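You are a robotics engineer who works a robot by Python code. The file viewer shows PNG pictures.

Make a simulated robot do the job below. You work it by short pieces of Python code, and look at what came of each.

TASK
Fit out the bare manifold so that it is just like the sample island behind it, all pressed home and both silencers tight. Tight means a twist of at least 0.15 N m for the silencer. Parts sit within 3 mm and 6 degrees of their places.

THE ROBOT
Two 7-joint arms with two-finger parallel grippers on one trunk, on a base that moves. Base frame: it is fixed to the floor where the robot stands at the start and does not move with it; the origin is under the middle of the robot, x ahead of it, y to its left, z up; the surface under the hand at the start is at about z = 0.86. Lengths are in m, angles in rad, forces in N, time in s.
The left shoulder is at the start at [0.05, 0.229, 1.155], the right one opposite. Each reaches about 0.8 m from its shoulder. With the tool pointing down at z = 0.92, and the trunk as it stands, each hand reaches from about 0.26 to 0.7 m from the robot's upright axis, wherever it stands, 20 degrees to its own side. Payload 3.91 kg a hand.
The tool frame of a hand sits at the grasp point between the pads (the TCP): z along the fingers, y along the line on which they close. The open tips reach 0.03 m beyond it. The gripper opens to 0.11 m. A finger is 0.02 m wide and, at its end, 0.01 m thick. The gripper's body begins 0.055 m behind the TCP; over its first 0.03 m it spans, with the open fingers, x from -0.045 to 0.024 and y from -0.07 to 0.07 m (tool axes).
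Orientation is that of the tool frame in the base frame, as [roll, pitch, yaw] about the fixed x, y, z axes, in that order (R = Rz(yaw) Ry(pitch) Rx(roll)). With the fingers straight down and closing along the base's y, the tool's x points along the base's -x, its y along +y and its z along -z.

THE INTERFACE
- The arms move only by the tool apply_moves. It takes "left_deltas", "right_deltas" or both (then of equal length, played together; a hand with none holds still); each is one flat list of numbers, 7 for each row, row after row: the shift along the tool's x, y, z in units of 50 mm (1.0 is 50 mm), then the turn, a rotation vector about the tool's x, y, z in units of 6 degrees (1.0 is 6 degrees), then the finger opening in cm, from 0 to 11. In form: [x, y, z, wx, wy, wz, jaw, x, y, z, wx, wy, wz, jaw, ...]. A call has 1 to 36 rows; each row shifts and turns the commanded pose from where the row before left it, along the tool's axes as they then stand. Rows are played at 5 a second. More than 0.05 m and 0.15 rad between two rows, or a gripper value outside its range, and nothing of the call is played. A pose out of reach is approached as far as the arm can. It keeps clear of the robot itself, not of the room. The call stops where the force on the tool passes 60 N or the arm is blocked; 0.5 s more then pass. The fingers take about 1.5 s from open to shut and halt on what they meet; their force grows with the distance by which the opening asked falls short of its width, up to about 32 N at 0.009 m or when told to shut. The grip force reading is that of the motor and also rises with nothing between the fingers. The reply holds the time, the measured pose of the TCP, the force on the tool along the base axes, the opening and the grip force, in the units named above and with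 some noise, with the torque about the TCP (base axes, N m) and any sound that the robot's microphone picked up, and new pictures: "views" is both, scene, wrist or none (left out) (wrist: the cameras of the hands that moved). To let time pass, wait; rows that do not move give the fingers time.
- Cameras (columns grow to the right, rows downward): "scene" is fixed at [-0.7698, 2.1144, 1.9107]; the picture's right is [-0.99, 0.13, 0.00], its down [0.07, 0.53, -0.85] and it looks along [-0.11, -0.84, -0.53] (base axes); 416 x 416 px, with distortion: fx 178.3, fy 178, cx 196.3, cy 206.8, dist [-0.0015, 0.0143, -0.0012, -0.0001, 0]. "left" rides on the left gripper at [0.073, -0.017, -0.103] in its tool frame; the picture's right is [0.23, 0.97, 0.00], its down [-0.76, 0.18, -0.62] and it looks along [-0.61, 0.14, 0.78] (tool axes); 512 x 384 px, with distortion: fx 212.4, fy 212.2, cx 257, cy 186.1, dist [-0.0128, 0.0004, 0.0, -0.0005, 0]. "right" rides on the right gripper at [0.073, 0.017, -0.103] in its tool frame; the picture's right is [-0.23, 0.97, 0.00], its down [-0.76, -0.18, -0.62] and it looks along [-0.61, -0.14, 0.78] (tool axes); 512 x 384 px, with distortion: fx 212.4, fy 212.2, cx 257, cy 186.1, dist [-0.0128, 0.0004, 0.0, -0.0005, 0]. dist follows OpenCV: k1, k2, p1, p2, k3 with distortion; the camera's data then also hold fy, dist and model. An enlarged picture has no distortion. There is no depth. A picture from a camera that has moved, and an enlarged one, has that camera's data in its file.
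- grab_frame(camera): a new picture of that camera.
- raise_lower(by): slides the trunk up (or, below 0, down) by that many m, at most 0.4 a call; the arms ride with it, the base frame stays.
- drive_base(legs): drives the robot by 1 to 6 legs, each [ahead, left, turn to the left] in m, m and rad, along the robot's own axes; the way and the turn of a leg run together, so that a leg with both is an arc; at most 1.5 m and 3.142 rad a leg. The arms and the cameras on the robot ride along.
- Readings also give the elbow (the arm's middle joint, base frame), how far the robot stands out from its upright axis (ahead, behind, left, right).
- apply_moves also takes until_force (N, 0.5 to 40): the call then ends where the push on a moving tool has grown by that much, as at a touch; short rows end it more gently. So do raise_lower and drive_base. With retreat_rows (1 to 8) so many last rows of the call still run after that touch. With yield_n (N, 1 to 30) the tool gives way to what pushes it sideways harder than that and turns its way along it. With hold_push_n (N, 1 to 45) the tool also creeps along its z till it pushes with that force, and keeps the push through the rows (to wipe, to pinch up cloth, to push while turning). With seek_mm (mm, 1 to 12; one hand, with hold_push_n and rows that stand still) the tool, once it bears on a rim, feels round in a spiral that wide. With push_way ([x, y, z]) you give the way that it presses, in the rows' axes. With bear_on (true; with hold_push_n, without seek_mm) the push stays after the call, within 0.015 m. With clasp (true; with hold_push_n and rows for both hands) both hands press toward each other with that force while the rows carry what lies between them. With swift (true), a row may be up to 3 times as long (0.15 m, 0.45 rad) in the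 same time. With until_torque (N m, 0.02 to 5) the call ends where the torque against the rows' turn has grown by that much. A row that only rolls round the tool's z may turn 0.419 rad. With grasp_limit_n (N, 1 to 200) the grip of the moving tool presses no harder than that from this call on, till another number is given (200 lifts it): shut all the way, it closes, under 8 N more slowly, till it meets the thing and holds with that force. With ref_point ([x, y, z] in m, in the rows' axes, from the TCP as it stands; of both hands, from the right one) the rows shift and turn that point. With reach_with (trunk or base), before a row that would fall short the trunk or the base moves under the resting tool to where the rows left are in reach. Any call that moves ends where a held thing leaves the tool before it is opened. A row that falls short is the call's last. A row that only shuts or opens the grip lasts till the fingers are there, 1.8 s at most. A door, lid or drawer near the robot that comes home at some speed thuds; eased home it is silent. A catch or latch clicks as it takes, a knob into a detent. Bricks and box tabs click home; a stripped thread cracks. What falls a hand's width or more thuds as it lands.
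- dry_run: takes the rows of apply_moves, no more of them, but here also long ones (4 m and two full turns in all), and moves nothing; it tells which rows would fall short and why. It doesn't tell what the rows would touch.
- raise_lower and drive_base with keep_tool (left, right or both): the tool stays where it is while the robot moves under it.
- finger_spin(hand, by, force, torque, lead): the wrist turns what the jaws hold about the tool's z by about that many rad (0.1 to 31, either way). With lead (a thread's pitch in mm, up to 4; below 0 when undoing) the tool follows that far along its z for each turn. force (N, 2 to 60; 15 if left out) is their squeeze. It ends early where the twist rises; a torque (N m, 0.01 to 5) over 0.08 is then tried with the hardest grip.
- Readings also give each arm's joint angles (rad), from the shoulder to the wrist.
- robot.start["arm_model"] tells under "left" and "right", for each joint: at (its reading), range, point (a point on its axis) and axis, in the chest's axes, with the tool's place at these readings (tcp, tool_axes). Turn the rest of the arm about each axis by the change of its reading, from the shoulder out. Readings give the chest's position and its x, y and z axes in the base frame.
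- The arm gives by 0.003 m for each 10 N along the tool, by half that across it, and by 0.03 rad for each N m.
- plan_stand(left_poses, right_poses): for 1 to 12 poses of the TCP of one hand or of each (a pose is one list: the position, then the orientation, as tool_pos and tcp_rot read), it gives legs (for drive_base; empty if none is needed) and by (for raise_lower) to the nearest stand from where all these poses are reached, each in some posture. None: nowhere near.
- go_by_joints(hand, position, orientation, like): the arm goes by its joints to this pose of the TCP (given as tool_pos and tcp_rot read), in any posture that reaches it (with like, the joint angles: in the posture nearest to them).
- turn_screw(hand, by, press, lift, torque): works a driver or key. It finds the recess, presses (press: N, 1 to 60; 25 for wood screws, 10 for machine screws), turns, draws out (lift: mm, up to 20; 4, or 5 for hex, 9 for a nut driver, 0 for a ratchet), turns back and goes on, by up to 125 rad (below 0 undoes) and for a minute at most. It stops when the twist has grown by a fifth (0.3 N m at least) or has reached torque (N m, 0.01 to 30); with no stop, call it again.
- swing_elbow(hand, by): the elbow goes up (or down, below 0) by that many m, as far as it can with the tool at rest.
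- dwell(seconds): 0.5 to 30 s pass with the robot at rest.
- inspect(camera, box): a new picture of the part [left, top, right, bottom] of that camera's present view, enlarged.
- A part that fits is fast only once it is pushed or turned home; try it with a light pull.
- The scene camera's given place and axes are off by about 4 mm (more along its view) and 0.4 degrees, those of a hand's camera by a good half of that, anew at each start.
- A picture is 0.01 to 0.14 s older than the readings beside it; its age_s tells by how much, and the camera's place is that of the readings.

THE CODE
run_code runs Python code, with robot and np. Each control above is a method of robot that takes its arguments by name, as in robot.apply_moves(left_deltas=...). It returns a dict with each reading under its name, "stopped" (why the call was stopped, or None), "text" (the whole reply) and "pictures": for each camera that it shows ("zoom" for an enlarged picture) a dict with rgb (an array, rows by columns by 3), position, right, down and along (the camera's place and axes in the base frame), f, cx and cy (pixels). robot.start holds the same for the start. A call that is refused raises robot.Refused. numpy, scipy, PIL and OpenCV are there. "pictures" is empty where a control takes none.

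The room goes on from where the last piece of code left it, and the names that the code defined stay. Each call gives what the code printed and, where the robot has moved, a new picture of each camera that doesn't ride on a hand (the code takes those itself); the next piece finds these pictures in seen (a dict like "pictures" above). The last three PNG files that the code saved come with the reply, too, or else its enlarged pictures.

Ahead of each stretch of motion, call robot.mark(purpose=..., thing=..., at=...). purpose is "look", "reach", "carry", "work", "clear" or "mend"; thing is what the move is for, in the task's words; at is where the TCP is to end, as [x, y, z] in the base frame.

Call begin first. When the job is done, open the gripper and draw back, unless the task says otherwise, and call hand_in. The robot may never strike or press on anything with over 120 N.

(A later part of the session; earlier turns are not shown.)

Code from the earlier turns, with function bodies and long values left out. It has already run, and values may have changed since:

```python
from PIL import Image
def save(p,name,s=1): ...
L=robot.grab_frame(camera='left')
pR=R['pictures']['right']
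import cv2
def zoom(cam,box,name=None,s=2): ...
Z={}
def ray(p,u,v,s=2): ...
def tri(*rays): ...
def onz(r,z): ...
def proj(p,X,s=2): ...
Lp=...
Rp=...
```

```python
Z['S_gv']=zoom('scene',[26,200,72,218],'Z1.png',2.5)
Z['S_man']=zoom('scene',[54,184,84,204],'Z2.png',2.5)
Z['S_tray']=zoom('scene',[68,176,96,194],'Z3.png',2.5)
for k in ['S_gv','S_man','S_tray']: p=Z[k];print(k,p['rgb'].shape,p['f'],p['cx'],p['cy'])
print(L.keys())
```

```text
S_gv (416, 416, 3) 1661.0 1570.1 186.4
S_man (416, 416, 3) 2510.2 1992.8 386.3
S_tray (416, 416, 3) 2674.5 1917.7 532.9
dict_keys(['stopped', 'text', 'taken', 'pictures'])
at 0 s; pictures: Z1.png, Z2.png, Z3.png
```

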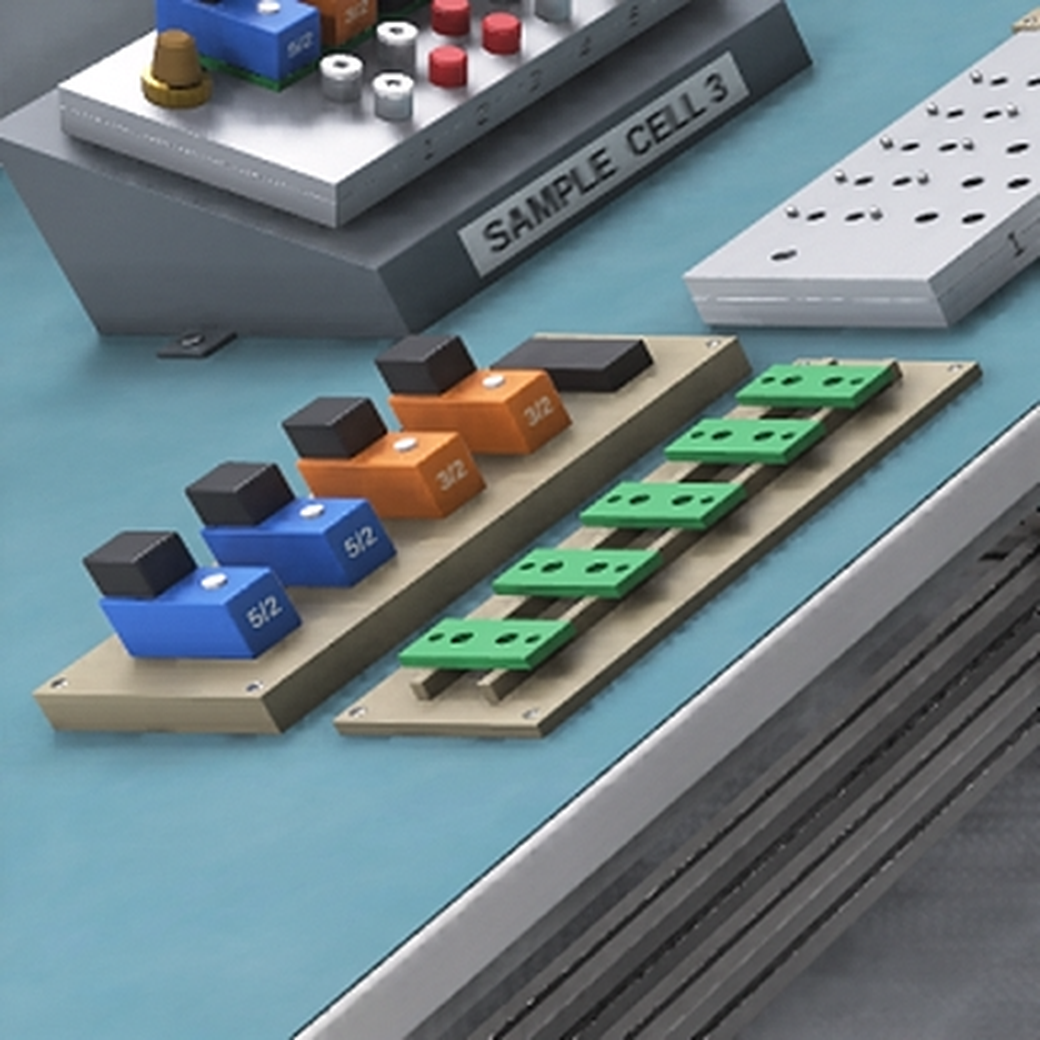

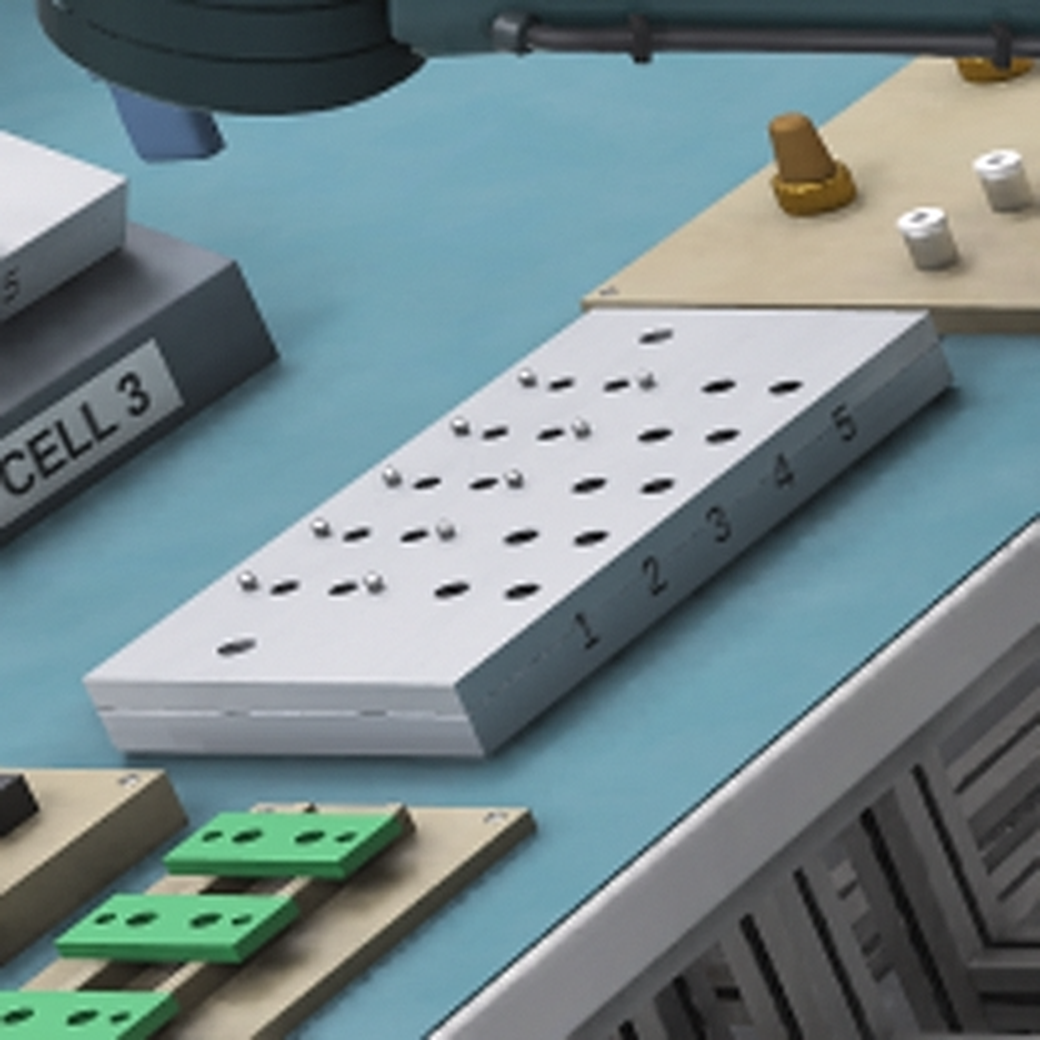

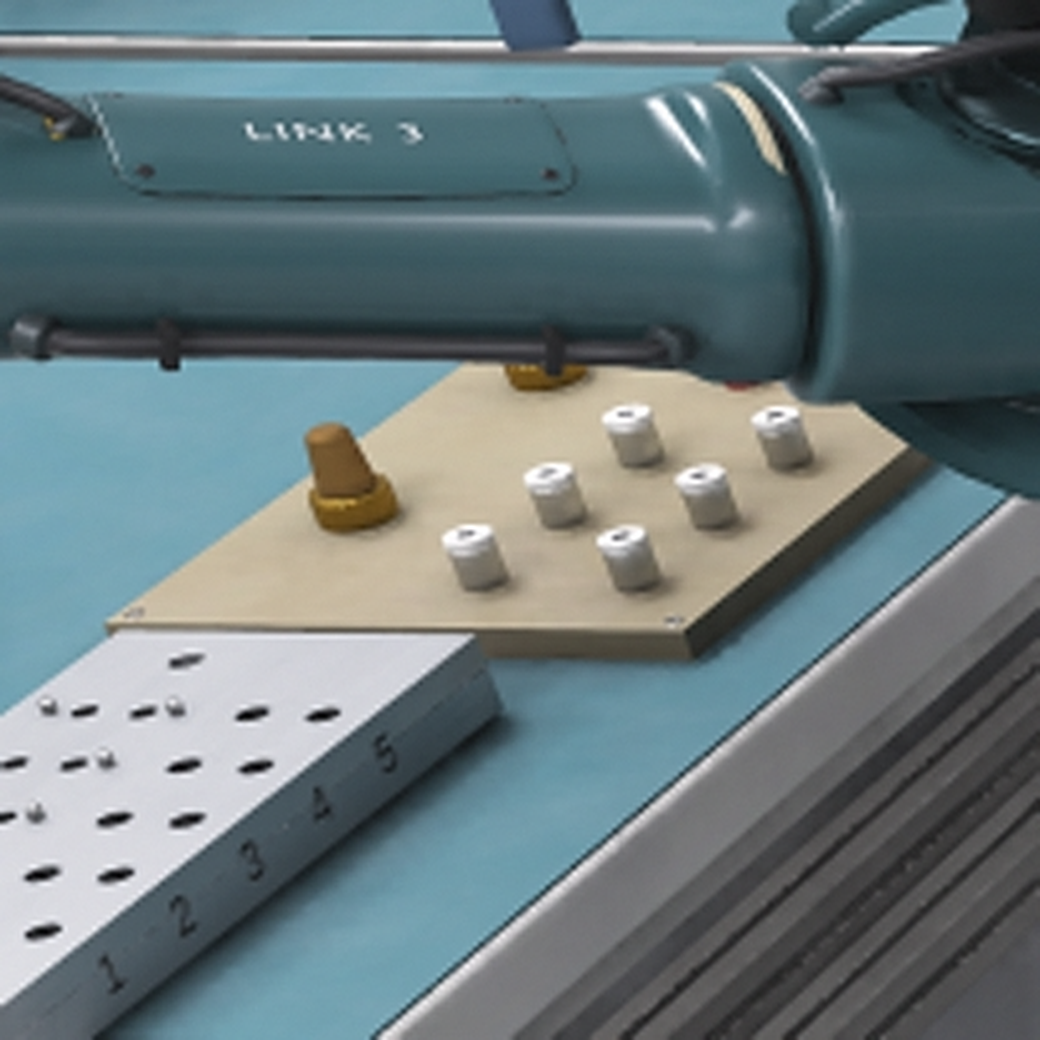

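```python
from scipy.optimize import least_squares
from scipy.spatial.transform import Rotation as Rot
OBS=[]  # (cam, pic, name, u, v (native px), sigma px)
def meta(p): return {k:v for k,v in p.items() if k!='rgb'}
def addobs(cam,p,d,s=2,sig=0.6):
    m=meta(p)
    for k,(u,v) in d.items(): OBS.append((cam,m,k,(u+.5)/s-.5,(v+.5)/s-.5,sig))
addobs('left',Z['L_man'],Lp); addobs('right',Z['R_man'],Rp)
addobs('left',Z['L_man'],{'a4':(419,479),'b4':(414,534),'a5':(300,435),'b5':(300,493),'c1f':(976,461)})
addobs('scene',Z['S_man'],{'f1':(521,591),'f2':(590,538),'f3':(657,486),'f4':(722,436),'f5':(786,387),'r1':(451,590),'r2':(520,537),'r3':(589,485),'r4':(654,435),'r5':(718,386),
 's1':(236,648),'s5':(656,336),'a1':(344,588),'b1':(285,587),'a2':(415,535),'b2':(356,534),'a3':(484,484),'a4':(551,433),'b4':(495,433),'a5':(617,384),'b5':(562,384),'c1r':(83,679),'c1f':(454,685),'c5f':(928,312)},s=2.5)
# gaskets g0 (nearest manifold) .. g4: holes p(front small),a,b,q(rear small)
gl={'g0p':(308,239),'g0a':(286,276),'g0b':(250,338),'g0q':(230,373),'g1p':(451,303),'g1a':(427,338),'g1b':(388,397),'g1q':(366,428),'g2p':(601,371),'g2a':(575,403),'g2b':(533,458),'g2q':(509,487),
'g3p':(739,433),'g3a':(713,463),'g3b':(667,514),'g3q':(643,543),'g4p':(869,492),'g4a':(841,520),'g4b':(793,567),'g4q':(768,594),
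'gt0f':(207,111),'gt0r':(86,353),'gt4f':(954,462),'gt4r':(778,633),'vt0f':(37,474),'vt4f':(716,727),'v1btn':(244,679)}
addobs('left',Z['L_gask'],gl)
addobs('left',Z['L_val'],{'vt0f':(169,148),'vt0r':(58,368),'vt4f':(939,435),'v1btn':(404,380),'v2btn':(558,435),'blk_fl':(293,264),'blk_fr':(209,239),'blk_rl':(212,400),'blk_rr':(134,374),'v1_fl':(466,353),'v1_fr':(384,325),
 's1_fr':(349,448),'s1_fl':(417,469),'s1_rl':(380,521),'s1_rr':(313,501)})
addobs('scene',Z['S_gv'],{'g0p':(856,382),'g0a':(833,382),'g0b':(791,381),'g0q':(768,381),'g1p':(786,436),'g1a':(763,436),'g1b':(720,435),'g1q':(697,435),'g2p':(706,500),'g2a':(682,500),'g2b':(638,499),'g2q':(615,499),
'g3p':(622,568),'g3a':(597,568),'g3b':(551,567),'g3q':(527,567),'g4p':(532,639),'g4a':(507,638),'g4b':(461,637),'g4q':(435,637),
'gt0f':(956,368),'gt4f':(531,713),'gt4r':(357,712),'vt0f':(713,344),'vt4f':(254,687),'vt4r':(58,683),'v1btn':(492,380),'v2btn':(405,444),'v3btn':(312,510),'v4btn':(214,580),
'blk_fl':(604,368),'blk_fr':(643,341),'v1_fl':(502,399),'v1_fr':(546,371),'s1_fl':(415,364),'s1_fr':(458,337),'s1_rl':(375,363)},s=2.5,sig=0.8)
addobs('right',Z['R_man'],{'vt0r':(868,650)})
addobs('right',Z['R_tray'],{'w0f':(873,252),'w1f':(709,264),'w2f':(548,275),'w0r':(869,415),'w1r':(722,425),'w2r':(575,435),'tt0f':(962,131),'tt0r':(926,629),'tt1f':(69,201),'sil0':(735,625),'sil1':(417,644)})
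addobs('scene',Z['S_tray'],{'w0f':(622,537),'w1f':(701,475),'w2f':(776,416),'w0r':(467,535),'w1r':(548,473),'w2r':(627,414),'tt0f':(674,621),'tt0r':(133,612),'sil0':(325,432)},s=2.5,sig=1)
addobs('left',Z['L_man'],{'tt0r':(4,513)})
CAL={c:np.zeros(6) for c in ['left','right','scene']}
def corr(cam,p,cal=None):
    c=CAL[cam] if cal is None else cal
    Rm=np.array([p['right'],p['down'],p['along']],float).T
    U,_,Vt=np.linalg.svd(Rm); Rm=U@Vt
    q=dict(p); q['position']=np.array(p['position'])+Rm@c[:3]
    R2=Rm@Rot.from_rotvec(c[3:]).as_matrix()
    q['right'],q['down'],q['along']=R2.T
    return q
PTS={}
def bundle(verbose=True):
    names=sorted({o[2] for o in OBS})
    good=[]
    for n in names:
        os_=[o for o in OBS if o[2]==n]
        if len({tuple(np.round(o[1]['position'],2)) for o in os_})>=2:
            good.append(n)
            if n not in PTS: PTS[n]=tri(*[ray(corr(o[0],o[1]),o[3],o[4],1) for o in os_])[0]
    idx={n:i for i,n in enumerate(good)}
    cams=['left','right','scene']
    groups={}
    for o in OBS:
        if o[2] in idx: groups.setdefault(id(o[1]),[]).append(o)
    def res(x):
        P=x[18:].reshape(-1,3); r=[]
        for g in groups.values():
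            ci=cams.index(g[0][0]); q=corr(g[0][0],g[0][1],x[ci*6:ci*6+6])
            X=P[[idx[o[2]] for o in g]]
            uv=proj(q,X,1).T
            r.append(((uv-np.array([[o[3],o[4]] for o in g]))/np.array([[o[5]] for o in g])).ravel())
        r.append(x[:18]/np.array(([.0015]*3+[.003]*3)*2+[.004]*3+[.006]*3))
        for grp in FLAT:
            zs=P[[idx[n] for n in grp if n in idx],2]
            if len(zs)>1: r.append((zs-zs.mean())/0.0002)
        return np.concatenate(r)
    x0=np.concatenate([CAL[c] for c in cams]+[PTS[n] for n in good])
    s=least_squares(res,x0,loss='soft_l1',x_scale=1e-3)
    for i,c in enumerate(cams): CAL[c]=s.x[i*6:i*6+6]
    for n in good: PTS[n]=s.x[18+3*idx[n]:21+3*idx[n]]
    if verbose: print('rms',np.sqrt(np.mean(s.fun**2)),CAL)
    return s
FLAT=[[a+str(i) for a in 'frab' for i in range(1,6)]+['s1','s5','c5f','c5r','c1r','c1f'],['g%d%s'%(i,a) for i in range(5) for a in 'pabq'],['w%d%s'%(i,a) for i in range(3) for a in 'fr'],['gt0f','gt0r','gt4f','gt4r'],['vt0f','vt0r','vt4f','vt4r'],['tt0f','tt0r','tt1f']]
import time;t=time.time();s=bundle();print(time.time()-t)
for n in sorted(PTS): print(n,PTS[n])
```

```text
rms 0.33455789840305517 {'left': array([0.0005, 0.0004, 0.0022, 0.001 , 0.0011, 0.0001]), 'right': array([-0.001 , -0.0001, -0.0018, -0.0003,  0.0004,  0.0013]), 'scene': array([-0.0005,  0.0003,  0.0008, -0.0038, -0.0061, -0.0022])}
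7.900653600692749
a1 [0.5348 0.1025 0.8937]
a2 [0.529  0.066  0.8937]
a3 [0.5232 0.0299 0.8937]
a4 [ 0.5174 -0.0067  0.8937]
a5 [ 0.5116 -0.0433  0.8937]
b1 [0.5544 0.0995 0.8937]
b2 [0.5487 0.0631 0.8937]
b4 [ 0.5373 -0.0102  0.8937]
b5 [ 0.5314 -0.0465  0.8937]
blk_fl [0.5758 0.2519 0.8973]
blk_fr [0.5733 0.2256 0.8967]
c1f [0.4687 0.1747 0.8936]
c1r [0.59   0.1551 0.8936]
c5f [ 0.4268 -0.0906  0.8936]
c5r [ 0.5479 -0.1104  0.8937]
f1 [0.4749 0.1124 0.8937]
f2 [0.469  0.0759 0.8937]
f3 [0.4633 0.0395 0.8937]
f4 [0.4574 0.003  0.8937]
f5 [ 0.4515 -0.0336  0.8937]
g0a [0.4743 0.2609 0.8876]
g0b [0.4941 0.2578 0.8876]
g0p [0.4631 0.2628 0.8876]
g0q [0.5057 0.256  0.8876]
g1a [0.4821 0.3091 0.8876]
g1b [0.502  0.3062 0.8877]
g1p [0.4708 0.311  0.8877]
g1q [0.5131 0.3042 0.8876]
g2a [0.4907 0.3633 0.8876]
g2b [0.5106 0.3604 0.8877]
g2p [0.4795 0.3653 0.8877]
g2q [0.5217 0.3583 0.8877]
g3a [0.4991 0.4174 0.8876]
g3b [0.5192 0.4142 0.8876]
g3p [0.4881 0.4189 0.8876]
g3q [0.5306 0.4127 0.8877]
g4a [0.5079 0.4713 0.8877]
g4b [0.5277 0.468  0.8877]
g4p [0.4969 0.4732 0.8876]
g4q [0.5391 0.4667 0.8877]
gt0f [0.4408 0.2269 0.872 ]
gt4f [0.4859 0.508  0.8721]
gt4r [0.5608 0.4964 0.872 ]
pa1 [0.5237 0.1047 0.8957]
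pa2 [0.5178 0.0682 0.8952]
pa3 [0.5122 0.0316 0.8955]
pb1 [0.5664 0.0978 0.8956]
pb2 [0.5602 0.0614 0.8956]
r1 [0.4985 0.1085 0.8937]
r2 [0.4928 0.0722 0.8937]
r3 [0.4869 0.0357 0.8937]
r4 [ 0.4812 -0.0009  0.8937]
r5 [ 0.4753 -0.0373  0.8937]
s1 [0.5509 0.1394 0.8936]
s1_fl [0.6165 0.3001 0.9309]
s1_fr [0.6121 0.2769 0.9321]
s1_rl [0.6376 0.2964 0.9321]
s5 [ 0.5153 -0.0832  0.8936]
sil0 [ 0.5263 -0.2327  0.909 ]
tt0f [ 0.3835 -0.1318  0.8762]
tt0r [ 0.5714 -0.1618  0.8763]
v1_fl [0.5843 0.3061 0.9135]
v1_fr [0.5808 0.2793 0.9125]
v1btn [0.5962 0.291  0.9156]
v2btn [0.6054 0.3447 0.9157]
vt0f [0.5541 0.209  0.8837]
vt0r [0.639  0.1954 0.8837]
vt4f [0.5992 0.4904 0.8837]
w0f [ 0.4066 -0.1637  0.8941]
w0r [ 0.4604 -0.1722  0.8941]
w1f [ 0.3988 -0.2128  0.8941]
w1r [ 0.4527 -0.2209  0.8941]
w2f [ 0.3909 -0.2616  0.8941]
w2r [ 0.4449 -0.2703  0.8941]
at 0 s; pictures: none, as the robot has not moved
```

```python
def box_at(cam,X,w=85,pic=None):
    if pic is None: pic=robot.grab_frame(camera=cam)['pictures'][cam]
    u,v=proj(corr(cam,pic),np.array(X),1)
    h=w*0.75 if cam!='scene' else w
    W,H=(512,384) if cam!='scene' else (416,416)
    l=min(max(u-w/2,0),W-w); t=min(max(v-h/2,0),H-h)
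    return [float(l),float(t),float(l+w),float(t+h)]
Z['L_pin']=zoom('left',box_at('left',[0.535,0.1,0.894],70),'Z1.png')
Z['L_g0']=zoom('left',box_at('left',[0.485,0.262,0.885],70),'Z2.png')
Z['R_pin']=zoom('right',box_at('right',[0.535,0.1,0.894],70),'Z3.png')
```

```text
at 0 s; pictures: Z1.png, Z2.png, Z3.png
```

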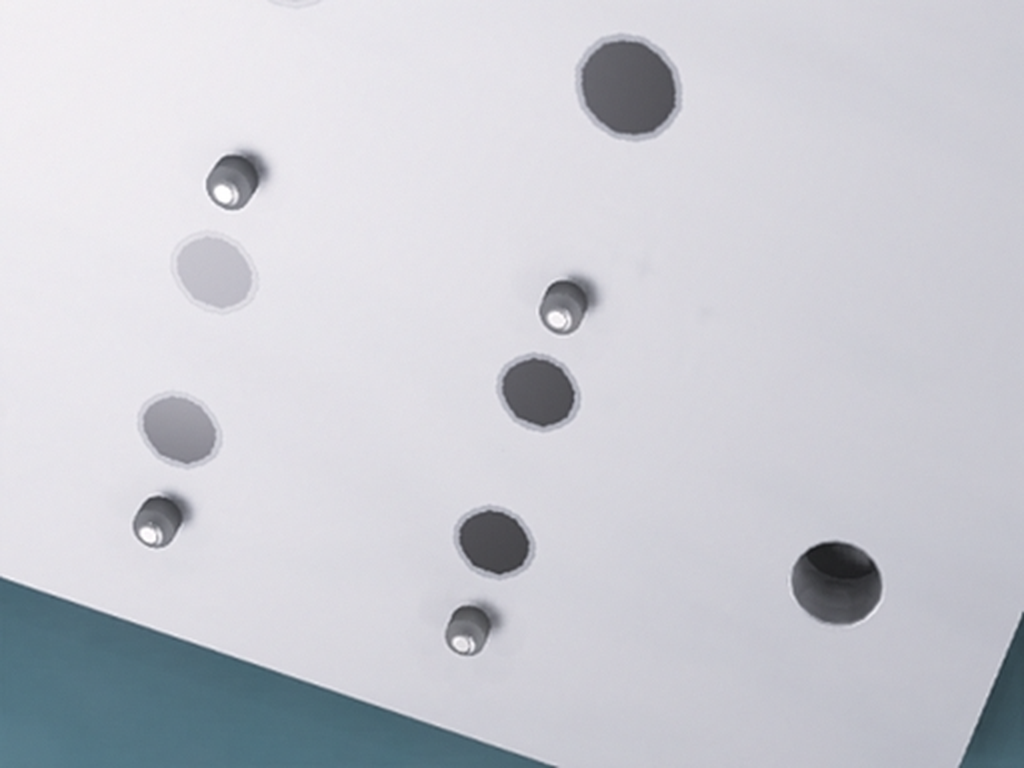

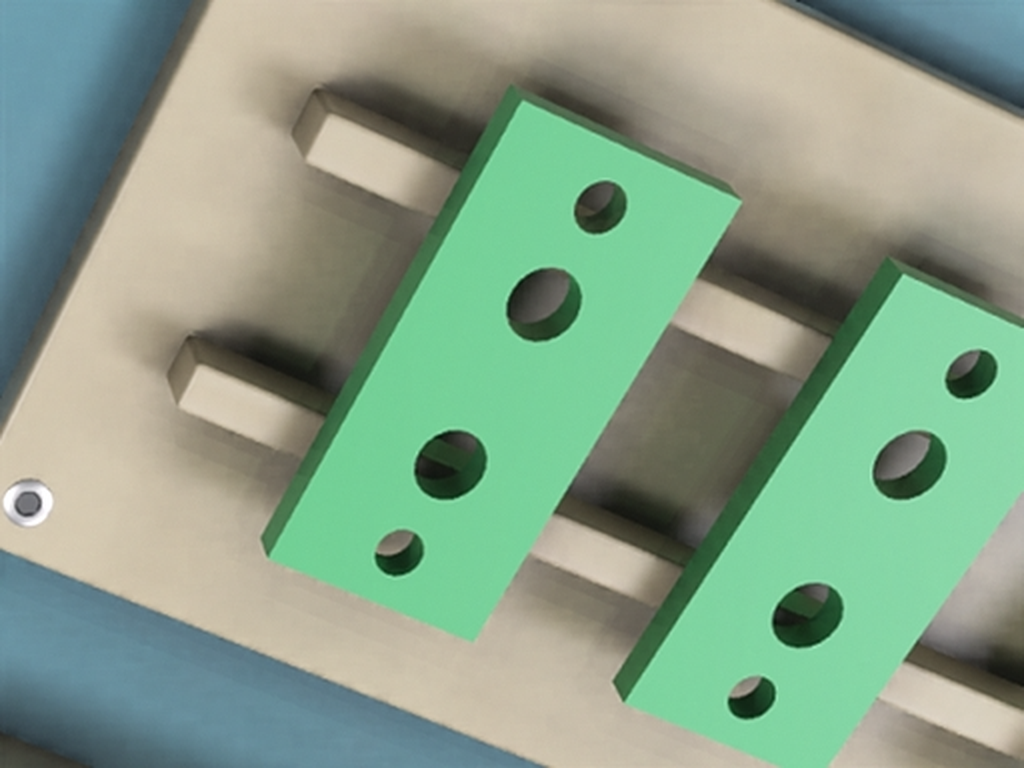

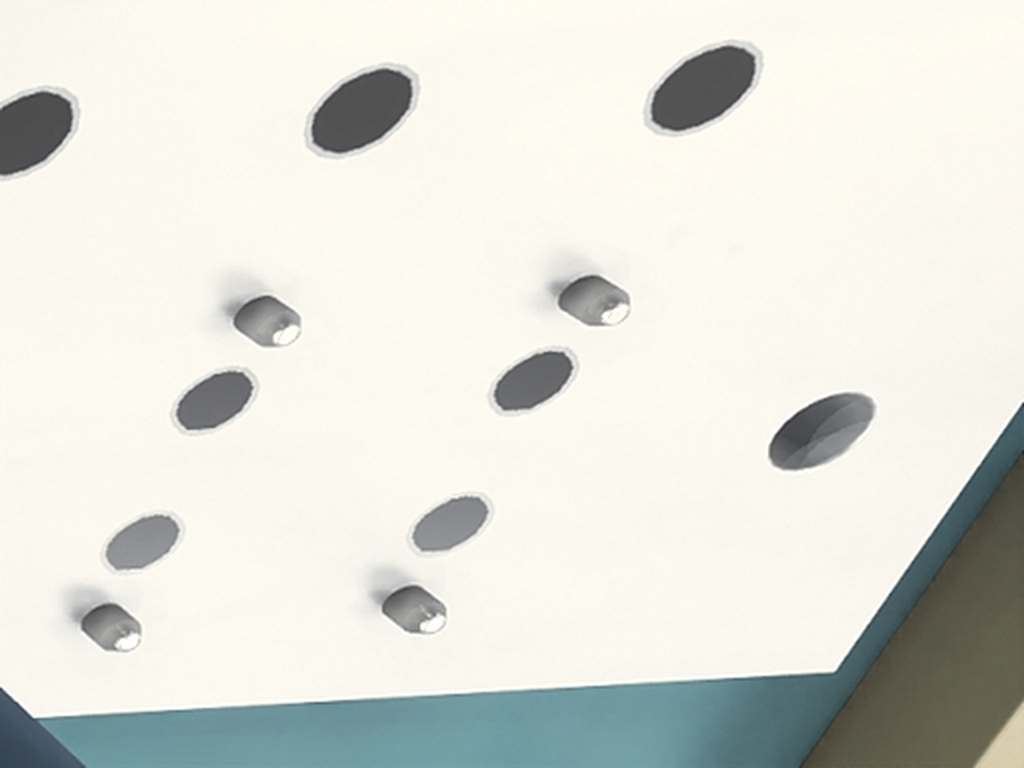

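```python
def frame():
    global U,V,O,YAW
    P=np.array([PTS['f%d'%i] for i in range(1,6)]);Q=np.array([PTS['r%d'%i] for i in range(1,6)])
    d=np.polyfit(np.arange(5),(P+Q)/2,1)[0]; V=-d.copy();V[2]=0; print('pitch',np.linalg.norm(V)); V/=np.linalg.norm(V)
    U=np.array([V[1],-V[0],0]); O=(PTS['s1']+PTS['s5'])/2; YAW=np.arctan2(U[1],U[0])
frame(); print(O,np.degrees(YAW))
def M(X): X=np.array(X)-O; return np.array([X@U,X@V,X[...,2]]).T*1000
def W(u,v,w=0): return O+(U*u+V*v+np.array([0,0,w]))/1000
np.set_printoptions(precision=2)
for n in sorted(PTS): print(n,M(PTS[n]),end='; ')
print()
cl=corr('left',Z['L_g0']); zt=PTS['g0a'][2]
for q in [(521,101),(742,201),(474,641),(269,559),(575,207),(627,207),(507,304),(581,304)]: print('g0',M(onz(ray(cl,*q),zt)))
for z in [0.001*k for k in range(3,8)]: print(z,M(onz(ray(cl,513,86),zt-z)),M(onz(ray(cl,262,540),zt-z)))
for q in [(328,118),(304,159),(199,364),(178,405)]: print('rail',M(onz(ray(cl,*q),zt-.005)))
cl=corr('left',Z['L_pin']);cr=corr('right',Z['R_pin'])
for a,b in [((556,318),(615,313)),((463,643),(432,622)),((222,193),(286,334)),((149,534),(127,641))]:
    X,e=tri(ray(cl,*a),ray(cr,*b)); print('pintop',M(X),e)
for q in [(540,306),(587,306),(498,392),(581,392),(503,392),(575,392),(791,583),(882,583),(581,88),(677,88)]: print(q,M(onz(ray(cl,*q),O[2])))
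np.set_printoptions(precision=4)
```

```text
pitch 0.036941817104416096
[0.5331 0.0281 0.8936] -9.07241804704499
a1 [-10.04  73.77   0.11]; a2 [-10.07  36.8    0.11]; a3 [-10.07   0.17   0.11]; a4 [ -9.99 -36.86   0.11]; a5 [ -9.99 -73.95   0.11]; b1 [ 9.81 73.82  0.13]; b2 [ 9.88 37.02  0.11]; b4 [ 10.2  -37.15   0.07]; b5 [ 10.03 -73.98   0.08]; blk_fl [  6.83 227.74   3.74]; blk_fr [  8.52 201.32   3.15]; c1f [-86.69 134.58   0.02]; c1r [ 36.1  134.41  -0.02]; c5f [ -86.26 -134.03   -0.01]; c5r [  36.43 -134.49    0.11]; f1 [-70.76  74.03   0.07]; f2 [-70.84  37.08   0.1 ]; f3 [-70.72   0.21   0.11]; f4 [-70.79 -36.77   0.1 ]; f5 [-70.86 -73.83   0.09]; g0a [-94.77 220.65  -5.96]; g0b [-74.78 220.71  -5.95]; g0p [-106.11  220.76   -5.95]; g0q [-63.04 220.75  -5.95]; g1a [-94.72 269.47  -5.95]; g1b [-74.56 269.74  -5.93]; g1p [-106.14  269.55   -5.94]; g1q [-63.26 269.48  -5.95]; g2a [-94.76 324.3   -5.94]; g2b [-74.63 324.63  -5.92]; g2p [-106.09  324.5    -5.92]; g2q [-63.32 324.25  -5.94]; g3a [-94.93 379.09  -5.95]; g3b [-74.65 379.09  -5.95]; g3p [-106.12  378.85   -5.95]; g3q [-63.11 379.42  -5.94]; g4a [-94.76 433.73  -5.93]; g4b [-74.73 433.58  -5.94]; g4p [-105.99  433.81   -5.94]; g4q [-63.2  434.05  -5.92]; gt0f [-122.47  181.77  -21.56]; gt4f [-122.3   466.46  -21.54]; gt4r [-46.48 466.85 -21.58]; pa1 [-21.35  74.12   2.07]; pa2 [-21.4   37.21   1.6 ]; pa3 [-21.2    0.14   1.91]; pb1 [21.87 74.11  1.99]; pb2 [21.53 37.12  2.02]; r1 [-46.84  73.97   0.1 ]; r2 [-46.75  37.16   0.12]; r3 [-46.87   0.22   0.13]; r4 [-46.68 -36.8    0.09]; r5 [-46.81 -73.69   0.14]; s1 [  0.   112.7   -0.02]; s1_fl [ 39.49 281.77  37.33]; s1_fr [ 38.79 258.17  38.47]; s1_rl [ 60.89 281.39  38.53]; s5 [  -0.   -112.7     0.02]; sil0 [  34.37 -258.63   15.43]; tt0f [-122.51 -181.48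  -17.35]; tt0r [  67.74 -181.47  -17.3 ]; v1_fl [  6.75 282.56  19.88]; v1_fr [  7.47 255.59  18.88]; v1btn [ 20.87 269.56  22.05]; v2btn [ 21.44 324.06  22.11]; vt0f [ -7.75 181.95  -9.86]; vt0r [ 78.16 181.93  -9.85]; vt4f [ -7.61 466.98  -9.84]; w0f [ -94.66 -209.35    0.54]; w0r [ -40.22 -209.24    0.54]; w1f [ -94.63 -259.1     0.55]; w1r [ -40.13 -258.61    0.56]; w2f [ -94.77 -308.54    0.55]; w2r [ -40.01 -308.55    0.55]; 
g0 [-112.27  206.85   -5.96]
g0 [-112.35  234.76   -5.96]
g0 [-56.67 234.82  -5.96]
g0 [-56.52 207.11  -5.96]
g0 [-104.91  218.25   -5.96]
g0 [-107.06  223.51   -5.96]
g0 [-92.95 217.02  -5.96]
g0 [-96.07 224.65  -5.96]
0.003 [-112.78  206.28   -8.96] [-57.3  206.25  -8.96]
0.004 [-112.62  206.62   -9.96] [-56.98 206.59  -9.96]
0.005 [-112.45  206.97  -10.96] [-56.65 206.94 -10.96]
0.006 [-112.28  207.31  -11.96] [-56.32 207.28 -11.96]
0.007 [-112.12  207.66  -12.96] [-56.   207.63 -12.96]
rail [-101.95  190.11  -10.96]
rail [-97.15 189.84 -10.96]
rail [-72.58 189.99 -10.96]
rail [-67.42 190.02 -10.96]
pintop [-21.29  73.99   5.19] [0.09, 0.09]
pintop [21.66 74.23  4.91] [0.16, 0.16]
pintop [-21.27  37.05   5.29] [0.1, 0.1]
pintop [21.63 37.17  5.13] [0.11, 0.11]
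(540, 306) [-19.53  71.75   0.  ]
(587, 306) [-21.52  76.62   0.  ]
(498, 392) [-7.88 69.94  0.  ]
(581, 392) [-11.46  78.7    0.  ]
(503, 392) [-8.1  70.46  0.  ]
(575, 392) [-11.21  78.06   0.  ]
(791, 583) [  2.21 108.16   0.  ]
(882, 583) [ -1.88 118.18   0.  ]
(581, 88) [-44.63  69.56   0.  ]
(677, 88) [-48.52  79.08   0.  ]
at 0 s; pictures: none, as the robot has not moved
```

```python
np.set_printoptions(precision=2)
cr=corr('right',Z['R_tray'])
for q in [(174,298),(329,286),(235,451),(377,442)]: print('red',[M(onz(ray(cr,*q),O[2]+w/1000)) for w in (-4,-2)])
print('sil1',M(onz(ray(cr,417,644),PTS['sil0'][2])))
cr=corr('right',pR)
for q in [(10,147),(500,101),(1000,60)]: print('edge',M(onz(ray(cr,*q),0.86)),onz(ray(cr,*q),0.86))
np.set_printoptions(precision=4)
def Rdown(yaw):  # yaw=0: start orientation
    return Rot.from_euler('z',yaw).as_matrix()@np.diag([-1.,1,-1])
def pose(p,Rm): return list(map(float,p))+list(map(float,Rot.from_matrix(Rm).as_euler('xyz')))
RLW=Rdown(YAW+np.pi/2); RRT=Rdown(YAW)
lp=[pose(W(35.3,434,32),RLW),pose(W(35.3,434,100),RLW),pose(W(-84.7,220,20),RLW),pose(W(0,-74,32),RLW),pose(W(0,-74,110),RLW)]
rp=[pose(W(0,113,32),RRT),pose(W(0,113,90),RRT),pose(W(-95,-430,15),RRT),pose(W(34,-378,15),RRT),pose(W(-95,-209,15),RRT),pose(W(-47,74,90),RRT)]
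r=robot.plan_stand(left_poses=lp,right_poses=rp); print(r['text'])
```

```text
red [array([ -94.35, -428.1 ,   -4.  ]), array([ -95.04, -427.  ,   -2.  ])]
red [array([ -94.62, -378.25,   -4.  ]), array([ -95.31, -377.46,   -2.  ])]
red [array([ -39.9 , -428.09,   -4.  ]), array([ -40.93, -426.99,   -2.  ])]
red [array([ -39.81, -377.95,   -4.  ]), array([ -40.84, -377.17,   -2.  ])]
sil1 [  34.65 -378.15   15.43]
edge [-171.03 -636.1   -33.59] [ 0.26 -0.57  0.86]
edge [-171.29 -263.62  -33.59] [ 0.32 -0.21  0.86]
edge [-173.53   78.25  -33.59] [0.37 0.13 0.86]
legs: [[0.15, 0.15, 0.0], [0.0, 0.0, -0.262]]
by: 0.0
at 0 s; pictures: scene
```

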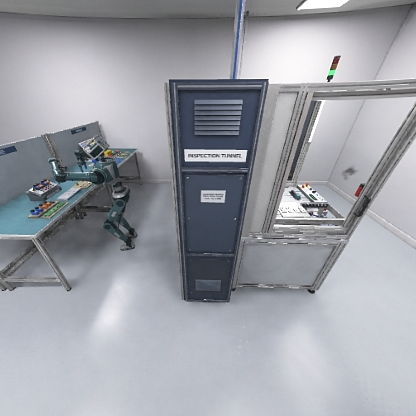

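```python
Z['S_base']=zoom('scene',[40,155,160,275],'Z1.png',2.5)
AM=robot.start['arm_model']
def fk(h,q):
    m=AM[h]; R_=np.eye(3); t=np.zeros(3); el=None
    for i in range(7):
        a=np.array(m['axis'][i]);a=a/np.linalg.norm(a); p=np.array(m['point'][i])
        if i==3: el=R_@p+t
        Ri=Rot.from_rotvec(a*(q[i]-m['at'][i])).as_matrix()
        t=t+R_@(p-Ri@p); R_=R_@Ri
    return R_@np.array(m['tcp'])+t, R_@np.array(m['tool_axes']).T, el
def ik(h,p,Rm,q0=None,stand=(0,0,0,1.1554)):
    Rb=Rot.from_euler('z',stand[2]).as_matrix()
    p=Rb.T@(np.array(p)-[stand[0],stand[1],stand[3]]); Rm=Rb.T@Rm
    m=AM[h]; lo,hi=np.array(m['range']).T
    q0=np.array(m['at']) if q0 is None else q0
    def f(q):
        P,R_,_=fk(h,q); return np.r_[(P-p)*100,Rot.from_matrix(R_@Rm.T).as_rotvec()*20,(q-q0)*0.02]
    s=least_squares(f,np.clip(q0,lo+.06,hi-.06),bounds=(lo+.05,hi-.05))
    return s.x,np.linalg.norm(s.fun[:3])*10,np.linalg.norm(s.fun[3:6])/20
np.set_printoptions(precision=2)
for st in [(0.10,0.04,YAW,1.1554),(0.12,0.08,YAW,1.1554),(0.12,0.05,-0.08,1.1554)]:
    print(st)
    for h,ps in (('left',lp),('right',rp)):
        for p in ps:
            q,e,a=ik(h,p[:3],Rot.from_euler('xyz',p[3:]).as_matrix(),stand=st); print(h,M(p[:3]),q,round(e,1),round(a,3))
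np.set_printoptions(precision=4)
```

```text
(0.1, 0.04, np.float64(-0.1583435660382889), 1.1554)
left [ 35.3 434.   32. ] [ 1.61  1.24 -1.75  1.4  -1.53  1.43 -1.42] 0.0 0.0
left [ 35.3 434.  100. ] [ 1.73  1.25 -1.69  1.41 -1.53  1.61 -1.42] 0.0 0.0
left [-84.7 220.   20. ] [ 1.55  1.24 -1.74  2.24 -1.69  1.42 -0.57] 0.0 0.0
left [  0. -74.  32.] [ 1.57  0.2  -1.69  1.6  -1.58  1.45 -0.18] 0.0 0.0
left [  0. -74. 110.] [ 1.78  0.2  -1.7   1.6  -1.37  1.48 -0.2 ] 0.0 0.0
right [ -0. 113.  32.] [ 1.41 -0.31 -1.5   1.02 -1.76  1.6  -1.82] 0.0 0.0
right [ -0. 113.  90.] [ 1.52 -0.31 -1.43  1.03 -1.69  1.68 -1.81] 0.0 0.0
right [ -95. -430.   15.] [ 1.21  1.51 -1.4   2.15 -1.69  1.42 -2.49] 0.0 0.0
right [  34. -378.   15.] [ 1.24  1.05 -1.31  1.72 -1.74  1.56 -2.49] 0.0 0.0
right [ -95. -209.   15.] [ 1.18  0.82 -1.36  2.25 -1.83  1.67 -1.76] 0.0 0.0
right [-47.  74.  90.] [ 1.48 -0.14 -1.42  1.41 -1.69  1.72 -1.6 ] 0.0 0.0
(0.12, 0.08, np.float64(-0.1583435660382889), 1.1554)
left [ 35.3 434.   32. ] [ 1.61  1.26 -1.75  1.57 -1.56  1.43 -1.26] 0.0 0.0
left [ 35.3 434.  100. ] [ 1.73  1.27 -1.69  1.58 -1.52  1.61 -1.26] 0.0 0.0
left [-84.7 220.   20. ] [ 1.52  1.13 -1.72  2.3  -1.72  1.44 -0.39] 0.0 0.0
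left [  0. -74.  32.] [ 1.57  0.08 -1.7   1.53 -1.56  1.44 -0.12] 0.0 0.0
left [  0. -74. 110.] [ 1.79  0.08 -1.71  1.53 -1.34  1.46 -0.15] 0.0 0.0
right [ -0. 113.  32.] [ 1.39 -0.14 -1.48  1.29 -1.78  1.63 -1.73] 0.0 0.0
right [ -0. 113.  90.] [ 1.49 -0.15 -1.42  1.29 -1.69  1.71 -1.72] 0.0 0.0
right [ -95. -430.   15.] [ 1.23  1.63 -1.45  2.12 -1.67  1.38 -2.64] 0.0 0.0
right [  34. -378.   15.] [ 1.22  1.16 -1.31  1.73 -1.72  1.54 -2.59] 0.0 0.0
right [ -95. -209.   15.] [ 1.16  1.   -1.34  2.32 -1.82  1.63 -1.85] 0.0 0.0
right [-47.  74.  90.] [ 1.45 -0.   -1.4   1.62 -1.68  1.75 -1.54] 0.0 0.0
(0.12, 0.05, -0.08, 1.1554)
left [ 35.3 434.   32. ] [ 1.6   1.16 -1.74  1.45 -1.54  1.43 -1.36] 0.0 0.0
left [ 35.3 434.  100. ] [ 1.72  1.17 -1.69  1.45 -1.51  1.6  -1.36] 0.0 0.0
left [-84.7 220.   20. ] [ 1.53  1.11 -1.72  2.24 -1.7   1.44 -0.51] 0.0 0.0
left [  0. -74.  32.] [ 1.57  0.07 -1.69  1.55 -1.57  1.45 -0.17] 0.0 0.0
left [  0. -74. 110.] [ 1.79  0.07 -1.7   1.55 -1.35  1.46 -0.2 ] 0.0 0.0
right [ -0. 113.  32.] [ 1.39 -0.13 -1.47  1.27 -1.78  1.63 -1.67] 0.0 0.0
right [ -0. 113.  90.] [ 1.49 -0.14 -1.41  1.28 -1.69  1.71 -1.66] 0.0 0.0
right [ -95. -430.   15.] [ 1.26  1.73 -1.5   2.24 -1.68  1.35 -2.54] 0.0 0.0
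right [  34. -378.   15.] [ 1.2   1.26 -1.31  1.86 -1.7   1.51 -2.47] 0.0 0.0
right [ -95. -209.   15.] [ 1.14  1.   -1.34  2.39 -1.83  1.64 -1.71] 0.0 0.0
right [-47.  74.  90.] [ 1.45 -0.01 -1.4   1.6  -1.68  1.75 -1.47] 0.0 0.0
at 0 s; pictures: Z1.png
```

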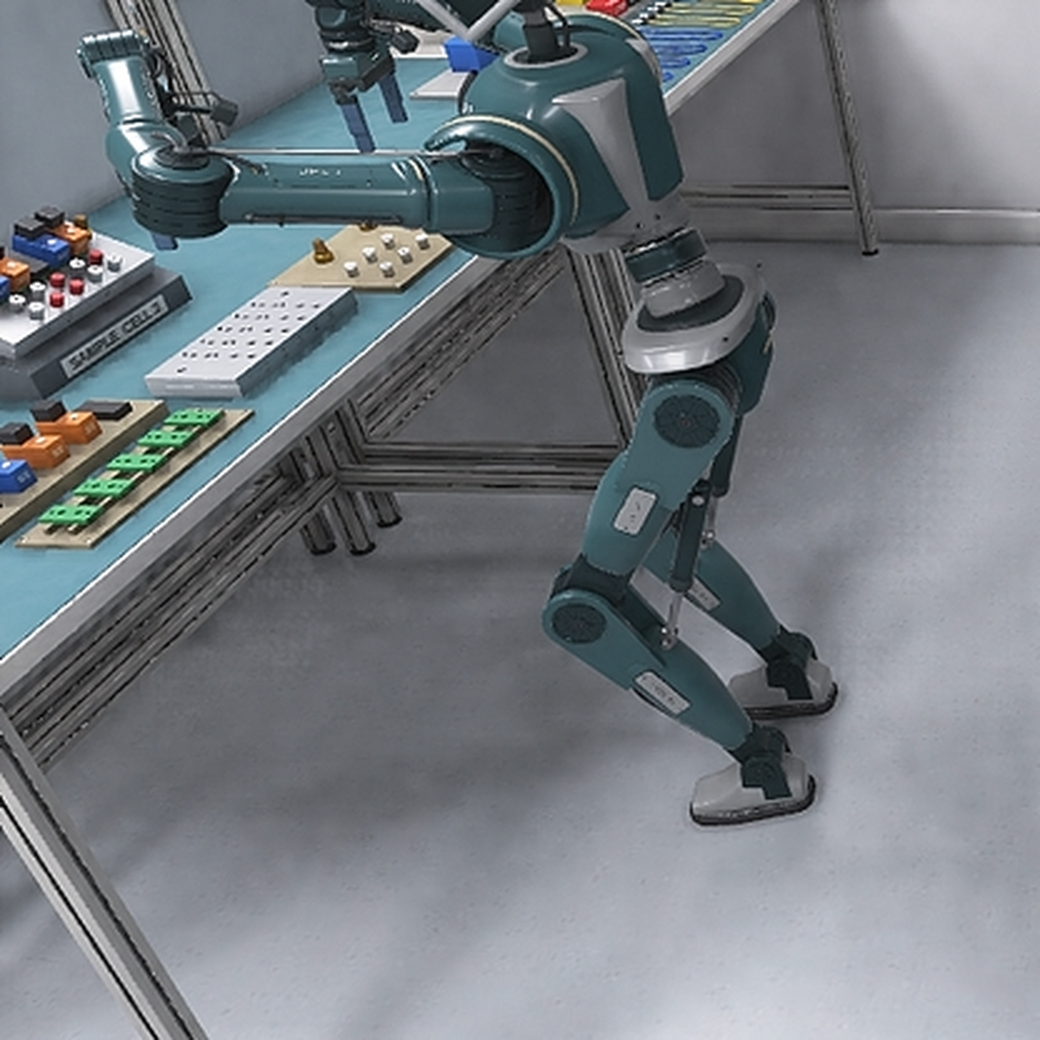

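```python
ST=robot.start
def show(r,hands=('left','right')):
    print('t',r.get('clock'),'stopped:',r['stopped'])
    for h in hands:
        p=np.array(r[h+'_tool_pos']); Rm=Rot.from_euler('xyz',r[h+'_tcp_rot']).as_matrix()
        tip=p+Rm[:,2]*0.03
        print(h,'tip',np.round(M(tip),2),'rot',r[h+'_tcp_rot'],'F',r[h+'_wrist_force'],'T',r[h+'_moment'],'open',r[h+'_opening'],'gf',r[h+'_finger_force'])
robot.mark(purpose='reach',thing='silencer',at=[0.442,-0.183,1.108])
r=robot.drive_base(legs=[[0.109,0.084,float(YAW)]]); ST=r
print(r['text'])
pL=robot.grab_frame(camera='left')['pictures']['left']; pR=robot.grab_frame(camera='right')['pictures']['right']
save(pL,'L.png',2); save(pR,'R.png',2)
```

```text
clock: 1.7
left_tool_pos: [0.5864, 0.1616, 1.1266]
left_tcp_rot: [-3.141, 0.001, 2.985]
left_wrist_force: [-0.2, 0.3, 0.2]
left_moment: [0.02, -0.03, 0.01]
left_opening: 0.1103
left_finger_force: 0.0
left_joint angles: [1.911, 0.654, -1.51, 1.676, -1.269, 1.805, -2.075]
left_elbow: [0.4679, 0.4275, 1.2411]
right_tool_pos: [0.4444, -0.1808, 1.1074]
right_tcp_rot: [3.141, 0.0, 2.985]
right_wrist_force: [0.0, -0.3, 0.2]
right_moment: [-0.03, 0.02, 0.01]
right_opening: 0.1097
right_finger_force: 0.1
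right_joint angles: [1.574, 0.869, -1.066, 2.073, -1.306, 2.011, -1.878]
right_elbow: [0.3076, -0.4105, 1.1659]
trunk travel left (down, up): [-0.375, 0.128]
robot x, y, heading: [0.1176, 0.0776, -0.152]
stands out: [0.497, 0.295, 0.465, 0.523]
chest position: [0.1164, 0.0758, 1.1542]
chest axes: [[0.988, -0.1548, -0.0003], [0.1548, 0.988, -0.0001], [0.0003, 0.0001, 1.0]]
at 2 s; pictures: scene, L.png, R.png
```

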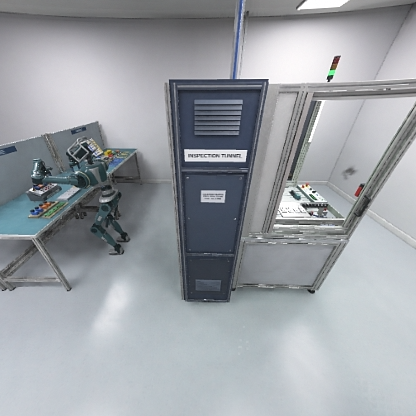

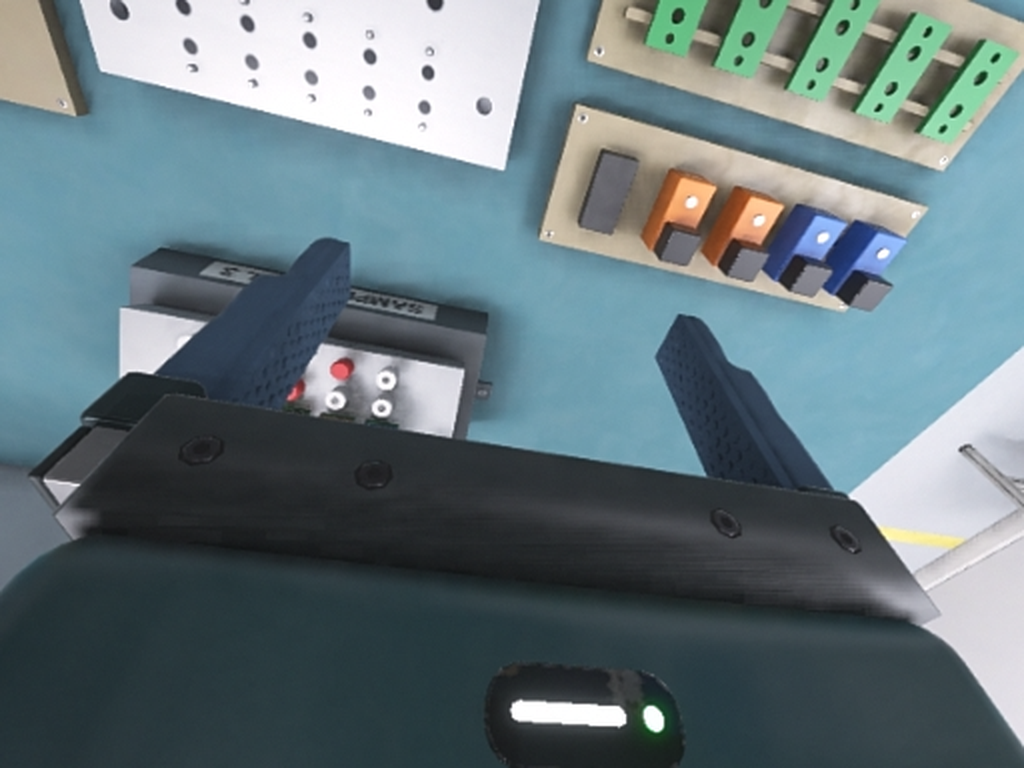

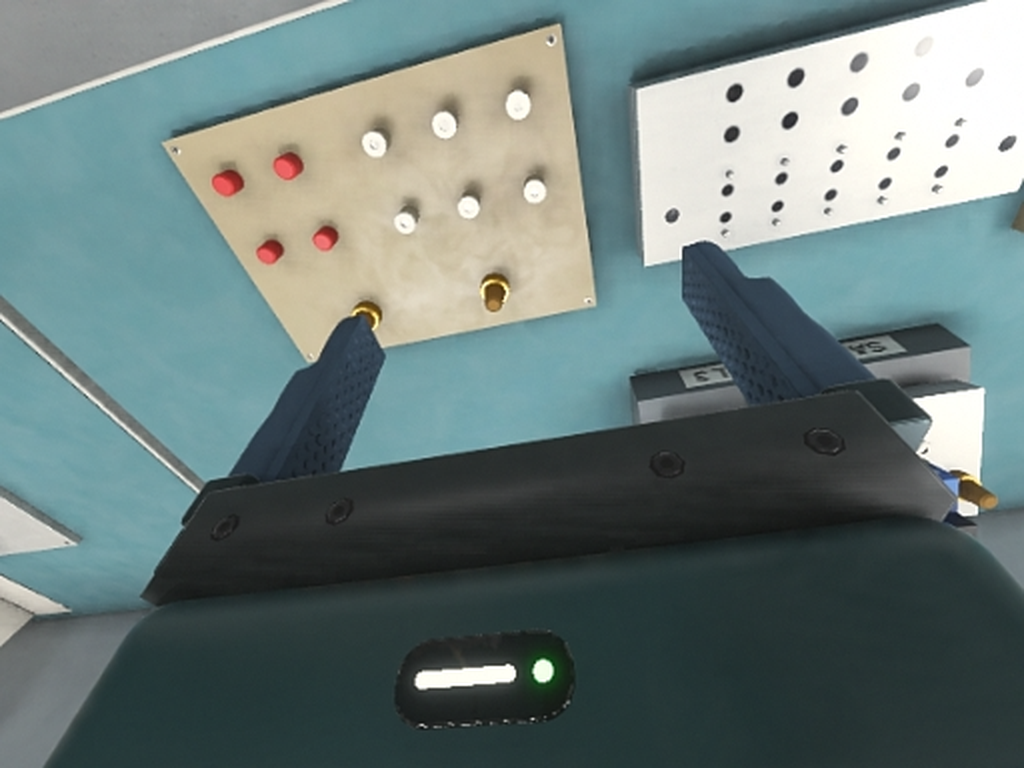

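```python
from scipy.ndimage import map_coordinates, gaussian_filter
def sample(cam,p,X):
    uv=proj(corr(cam,p),X.reshape(-1,3),1)
    im=p['rgb'].astype(float)
    return np.stack([map_coordinates(im[...,c],[uv[1],uv[0]],order=1,cval=np.nan) for c in range(3)],-1).reshape(X.shape)
def circ(cam,p,X,r,tol=1.5,sign=0,ang=None,it=3,tilt=None):
    """fit a level circle of radius r (mm) near X; gives centre (3D on that plane), radius, rms, share of inliers"""
    X=np.array(X,float)
    th=np.linspace(0,2*np.pi,72,endpoint=False) if ang is None else np.radians(np.linspace(ang[0],ang[1],60))
    for k in range(it):
        t=tol if k==0 else max(tol/2,0.6)
        rs=np.arange(r-t,r+t+1e-6,0.05)
        D=np.cos(th)[:,None]*U+np.sin(th)[:,None]*V
        S=sample(cam,p,X+D[:,None,:]*rs[None,:,None]/1000)
        ok=~np.isnan(S).any((1,2))
        if ok.sum()<20: return None
        S=gaussian_filter(S[ok],(0,2,0)); G=np.gradient(S,axis=1)
        g=np.linalg.norm(G,axis=2) if sign==0 else sign*G.sum(2)
        j=g.argmax(1); rr=rs[j]; A=np.c_[np.cos(th[ok]),np.sin(th[ok]),np.ones(ok.sum())]
        s=least_squares(lambda x:A@x-rr,[0,0,r],loss='cauchy',f_scale=0.1)
        X=X+(U*s.x[0]+V*s.x[1])/1000; r=s.x[2]
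    inl=np.abs(s.fun)<0.25
    return X,r,float(np.sqrt(np.mean(s.fun[inl]**2))) if inl.any() else 9,inl.mean()
def rect(cam,p,c,w,half=40,res=0.1,name=None):
    a=np.arange(-half,half,res)
    uu,vv=np.meshgrid(c[0]-a,c[1]-a,indexing='ij')
    X=O+(uu[...,None]*U+vv[...,None]*V+np.array([0,0,w]))/1000
    im=np.nan_to_num(sample(cam,p,X)).astype(np.uint8)
    if name: Image.fromarray(im).save(name)
    return im
SV={1:74,2:37,3:0,4:-37,5:-74}
NOM={}
for i,v in SV.items():
    NOM['f%d'%i]=(-70.8,v,5.0);NOM['r%d'%i]=(-46.8,v,5.0);NOM['a%d'%i]=(-10,v,4.1);NOM['b%d'%i]=(10,v,4.1)
NOM['s1']=(0,113,5.4);NOM['s5']=(0,-113,5.4)
def visible(cam,p,X,m=12):
    q=corr(cam,p)
    if (np.array(X)-q['position'])@q['along']<0.03: return False
    u,v=proj(q,X,1); H,Wd=p['rgb'].shape[:2]
    return m<u<Wd-m and m<v<H-m
def measure(cam,items,base=None,w=85,add=True,verb=True,tol=1.5):
    """items: name->(X,r,sign); takes enlarged pictures and fits circles"""
    if base is None: base=robot.grab_frame(camera=cam)['pictures'][cam]
    pics=[];out={}
    for n,(X,r,sg) in items.items():
        if not visible(cam,base,X,5): continue
        p=next((p for p in pics if visible(cam,p,X,45)),None)
        if p is None:
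            p=zoom(cam,box_at(cam,X,w,base)); p['_m']=meta(p); pics.append(p)
        f=circ(cam,p,X,r,sign=sg,tol=tol)
        if f is None: continue
        good=f[3]>0.8 and abs(f[1]-r)<0.6
        if verb: print(n,np.round(M(f[0])-M(X),2)[:2],'r%.2f rms%.2f in%.2f'%f[1:],'' if good else 'BAD')
        if good:
            out[n]=f[0]
            if add:
                u,v=proj(corr(cam,p),f[0],1); OBS.append((cam,p['_m'],n,u,v,0.6))
    return out
def holes(names=None): return {n:(W(a,b,0.1),r,1) for n,(a,b,r) in NOM.items() if names is None or n in names}
o=measure('right',holes(),add=False,tol=2.5)
print()
o=measure('left',holes(),add=False,tol=2.5)
Z['R2_tray']=zoom('right',[75,5,305,180],'Z1.png')
Z['L2_val']=zoom('left',[265,30,470,184],'Z2.png')
Z['L2_smp']=zoom('left',[130,130,260,228],'Z3.png')
```

```text
f1 [1.14 0.75] r4.97 rms0.05 in0.94 
r1 [1.06 0.8 ] r4.96 rms0.06 in1.00 
a1 [1.01 0.72] r4.00 rms0.07 in1.00 
b1 [0.92 0.75] r3.99 rms0.07 in1.00 
f2 [1.15 0.87] r4.97 rms0.06 in1.00 
r2 [1.07 0.91] r4.97 rms0.06 in1.00 
a2 [1.02 0.87] r3.99 rms0.07 in1.00 
b2 [0.92 0.91] r3.98 rms0.08 in1.00 
f3 [1.11 0.97] r4.96 rms0.06 in1.00 
r3 [0.98 1.  ] r4.95 rms0.06 in1.00 
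a3 [1.09 1.07] r4.00 rms0.07 in1.00 
b3 [1.03 1.11] r3.99 rms0.07 in1.00 
f4 [1.11 1.12] r4.94 rms0.06 in1.00 
r4 [1.06 1.18] r4.95 rms0.06 in1.00 
a4 [1.1  1.22] r4.00 rms0.06 in1.00 
b4 [1.04 1.24] r3.99 rms0.07 in1.00 
f5 [1.16 1.33] r4.94 rms0.06 in1.00 
r5 [1.04 1.35] r4.95 rms0.06 in1.00 
a5 [1.09 1.32] r3.99 rms0.07 in1.00 
b5 [1.01 1.34] r3.99 rms0.07 in1.00 
s1 [0.78 0.15] r5.36 rms0.09 in0.99 
s5 [0.84 1.45] r5.36 rms0.07 in1.00 

a1 [1.34 0.99] r4.00 rms0.06 in1.00 
b1 [1.31 0.99] r3.99 rms0.07 in1.00 
a2 [1.31 1.1 ] r4.00 rms0.07 in1.00 
b2 [1.29 1.08] r4.00 rms0.07 in1.00 
a3 [1.32 1.2 ] r4.01 rms0.07 in1.00 
b3 [1.31 1.19] r4.01 rms0.07 in1.00 
a4 [1.3  1.28] r4.00 rms0.06 in1.00 
b4 [1.28 1.26] r4.01 rms0.07 in1.00 
b5 [1.24 1.32] r4.00 rms0.07 in1.00 
s1 [1.25 0.99] r5.40 rms0.07 in1.00
at 2 s; pictures: Z1.png, Z2.png, Z3.png
```

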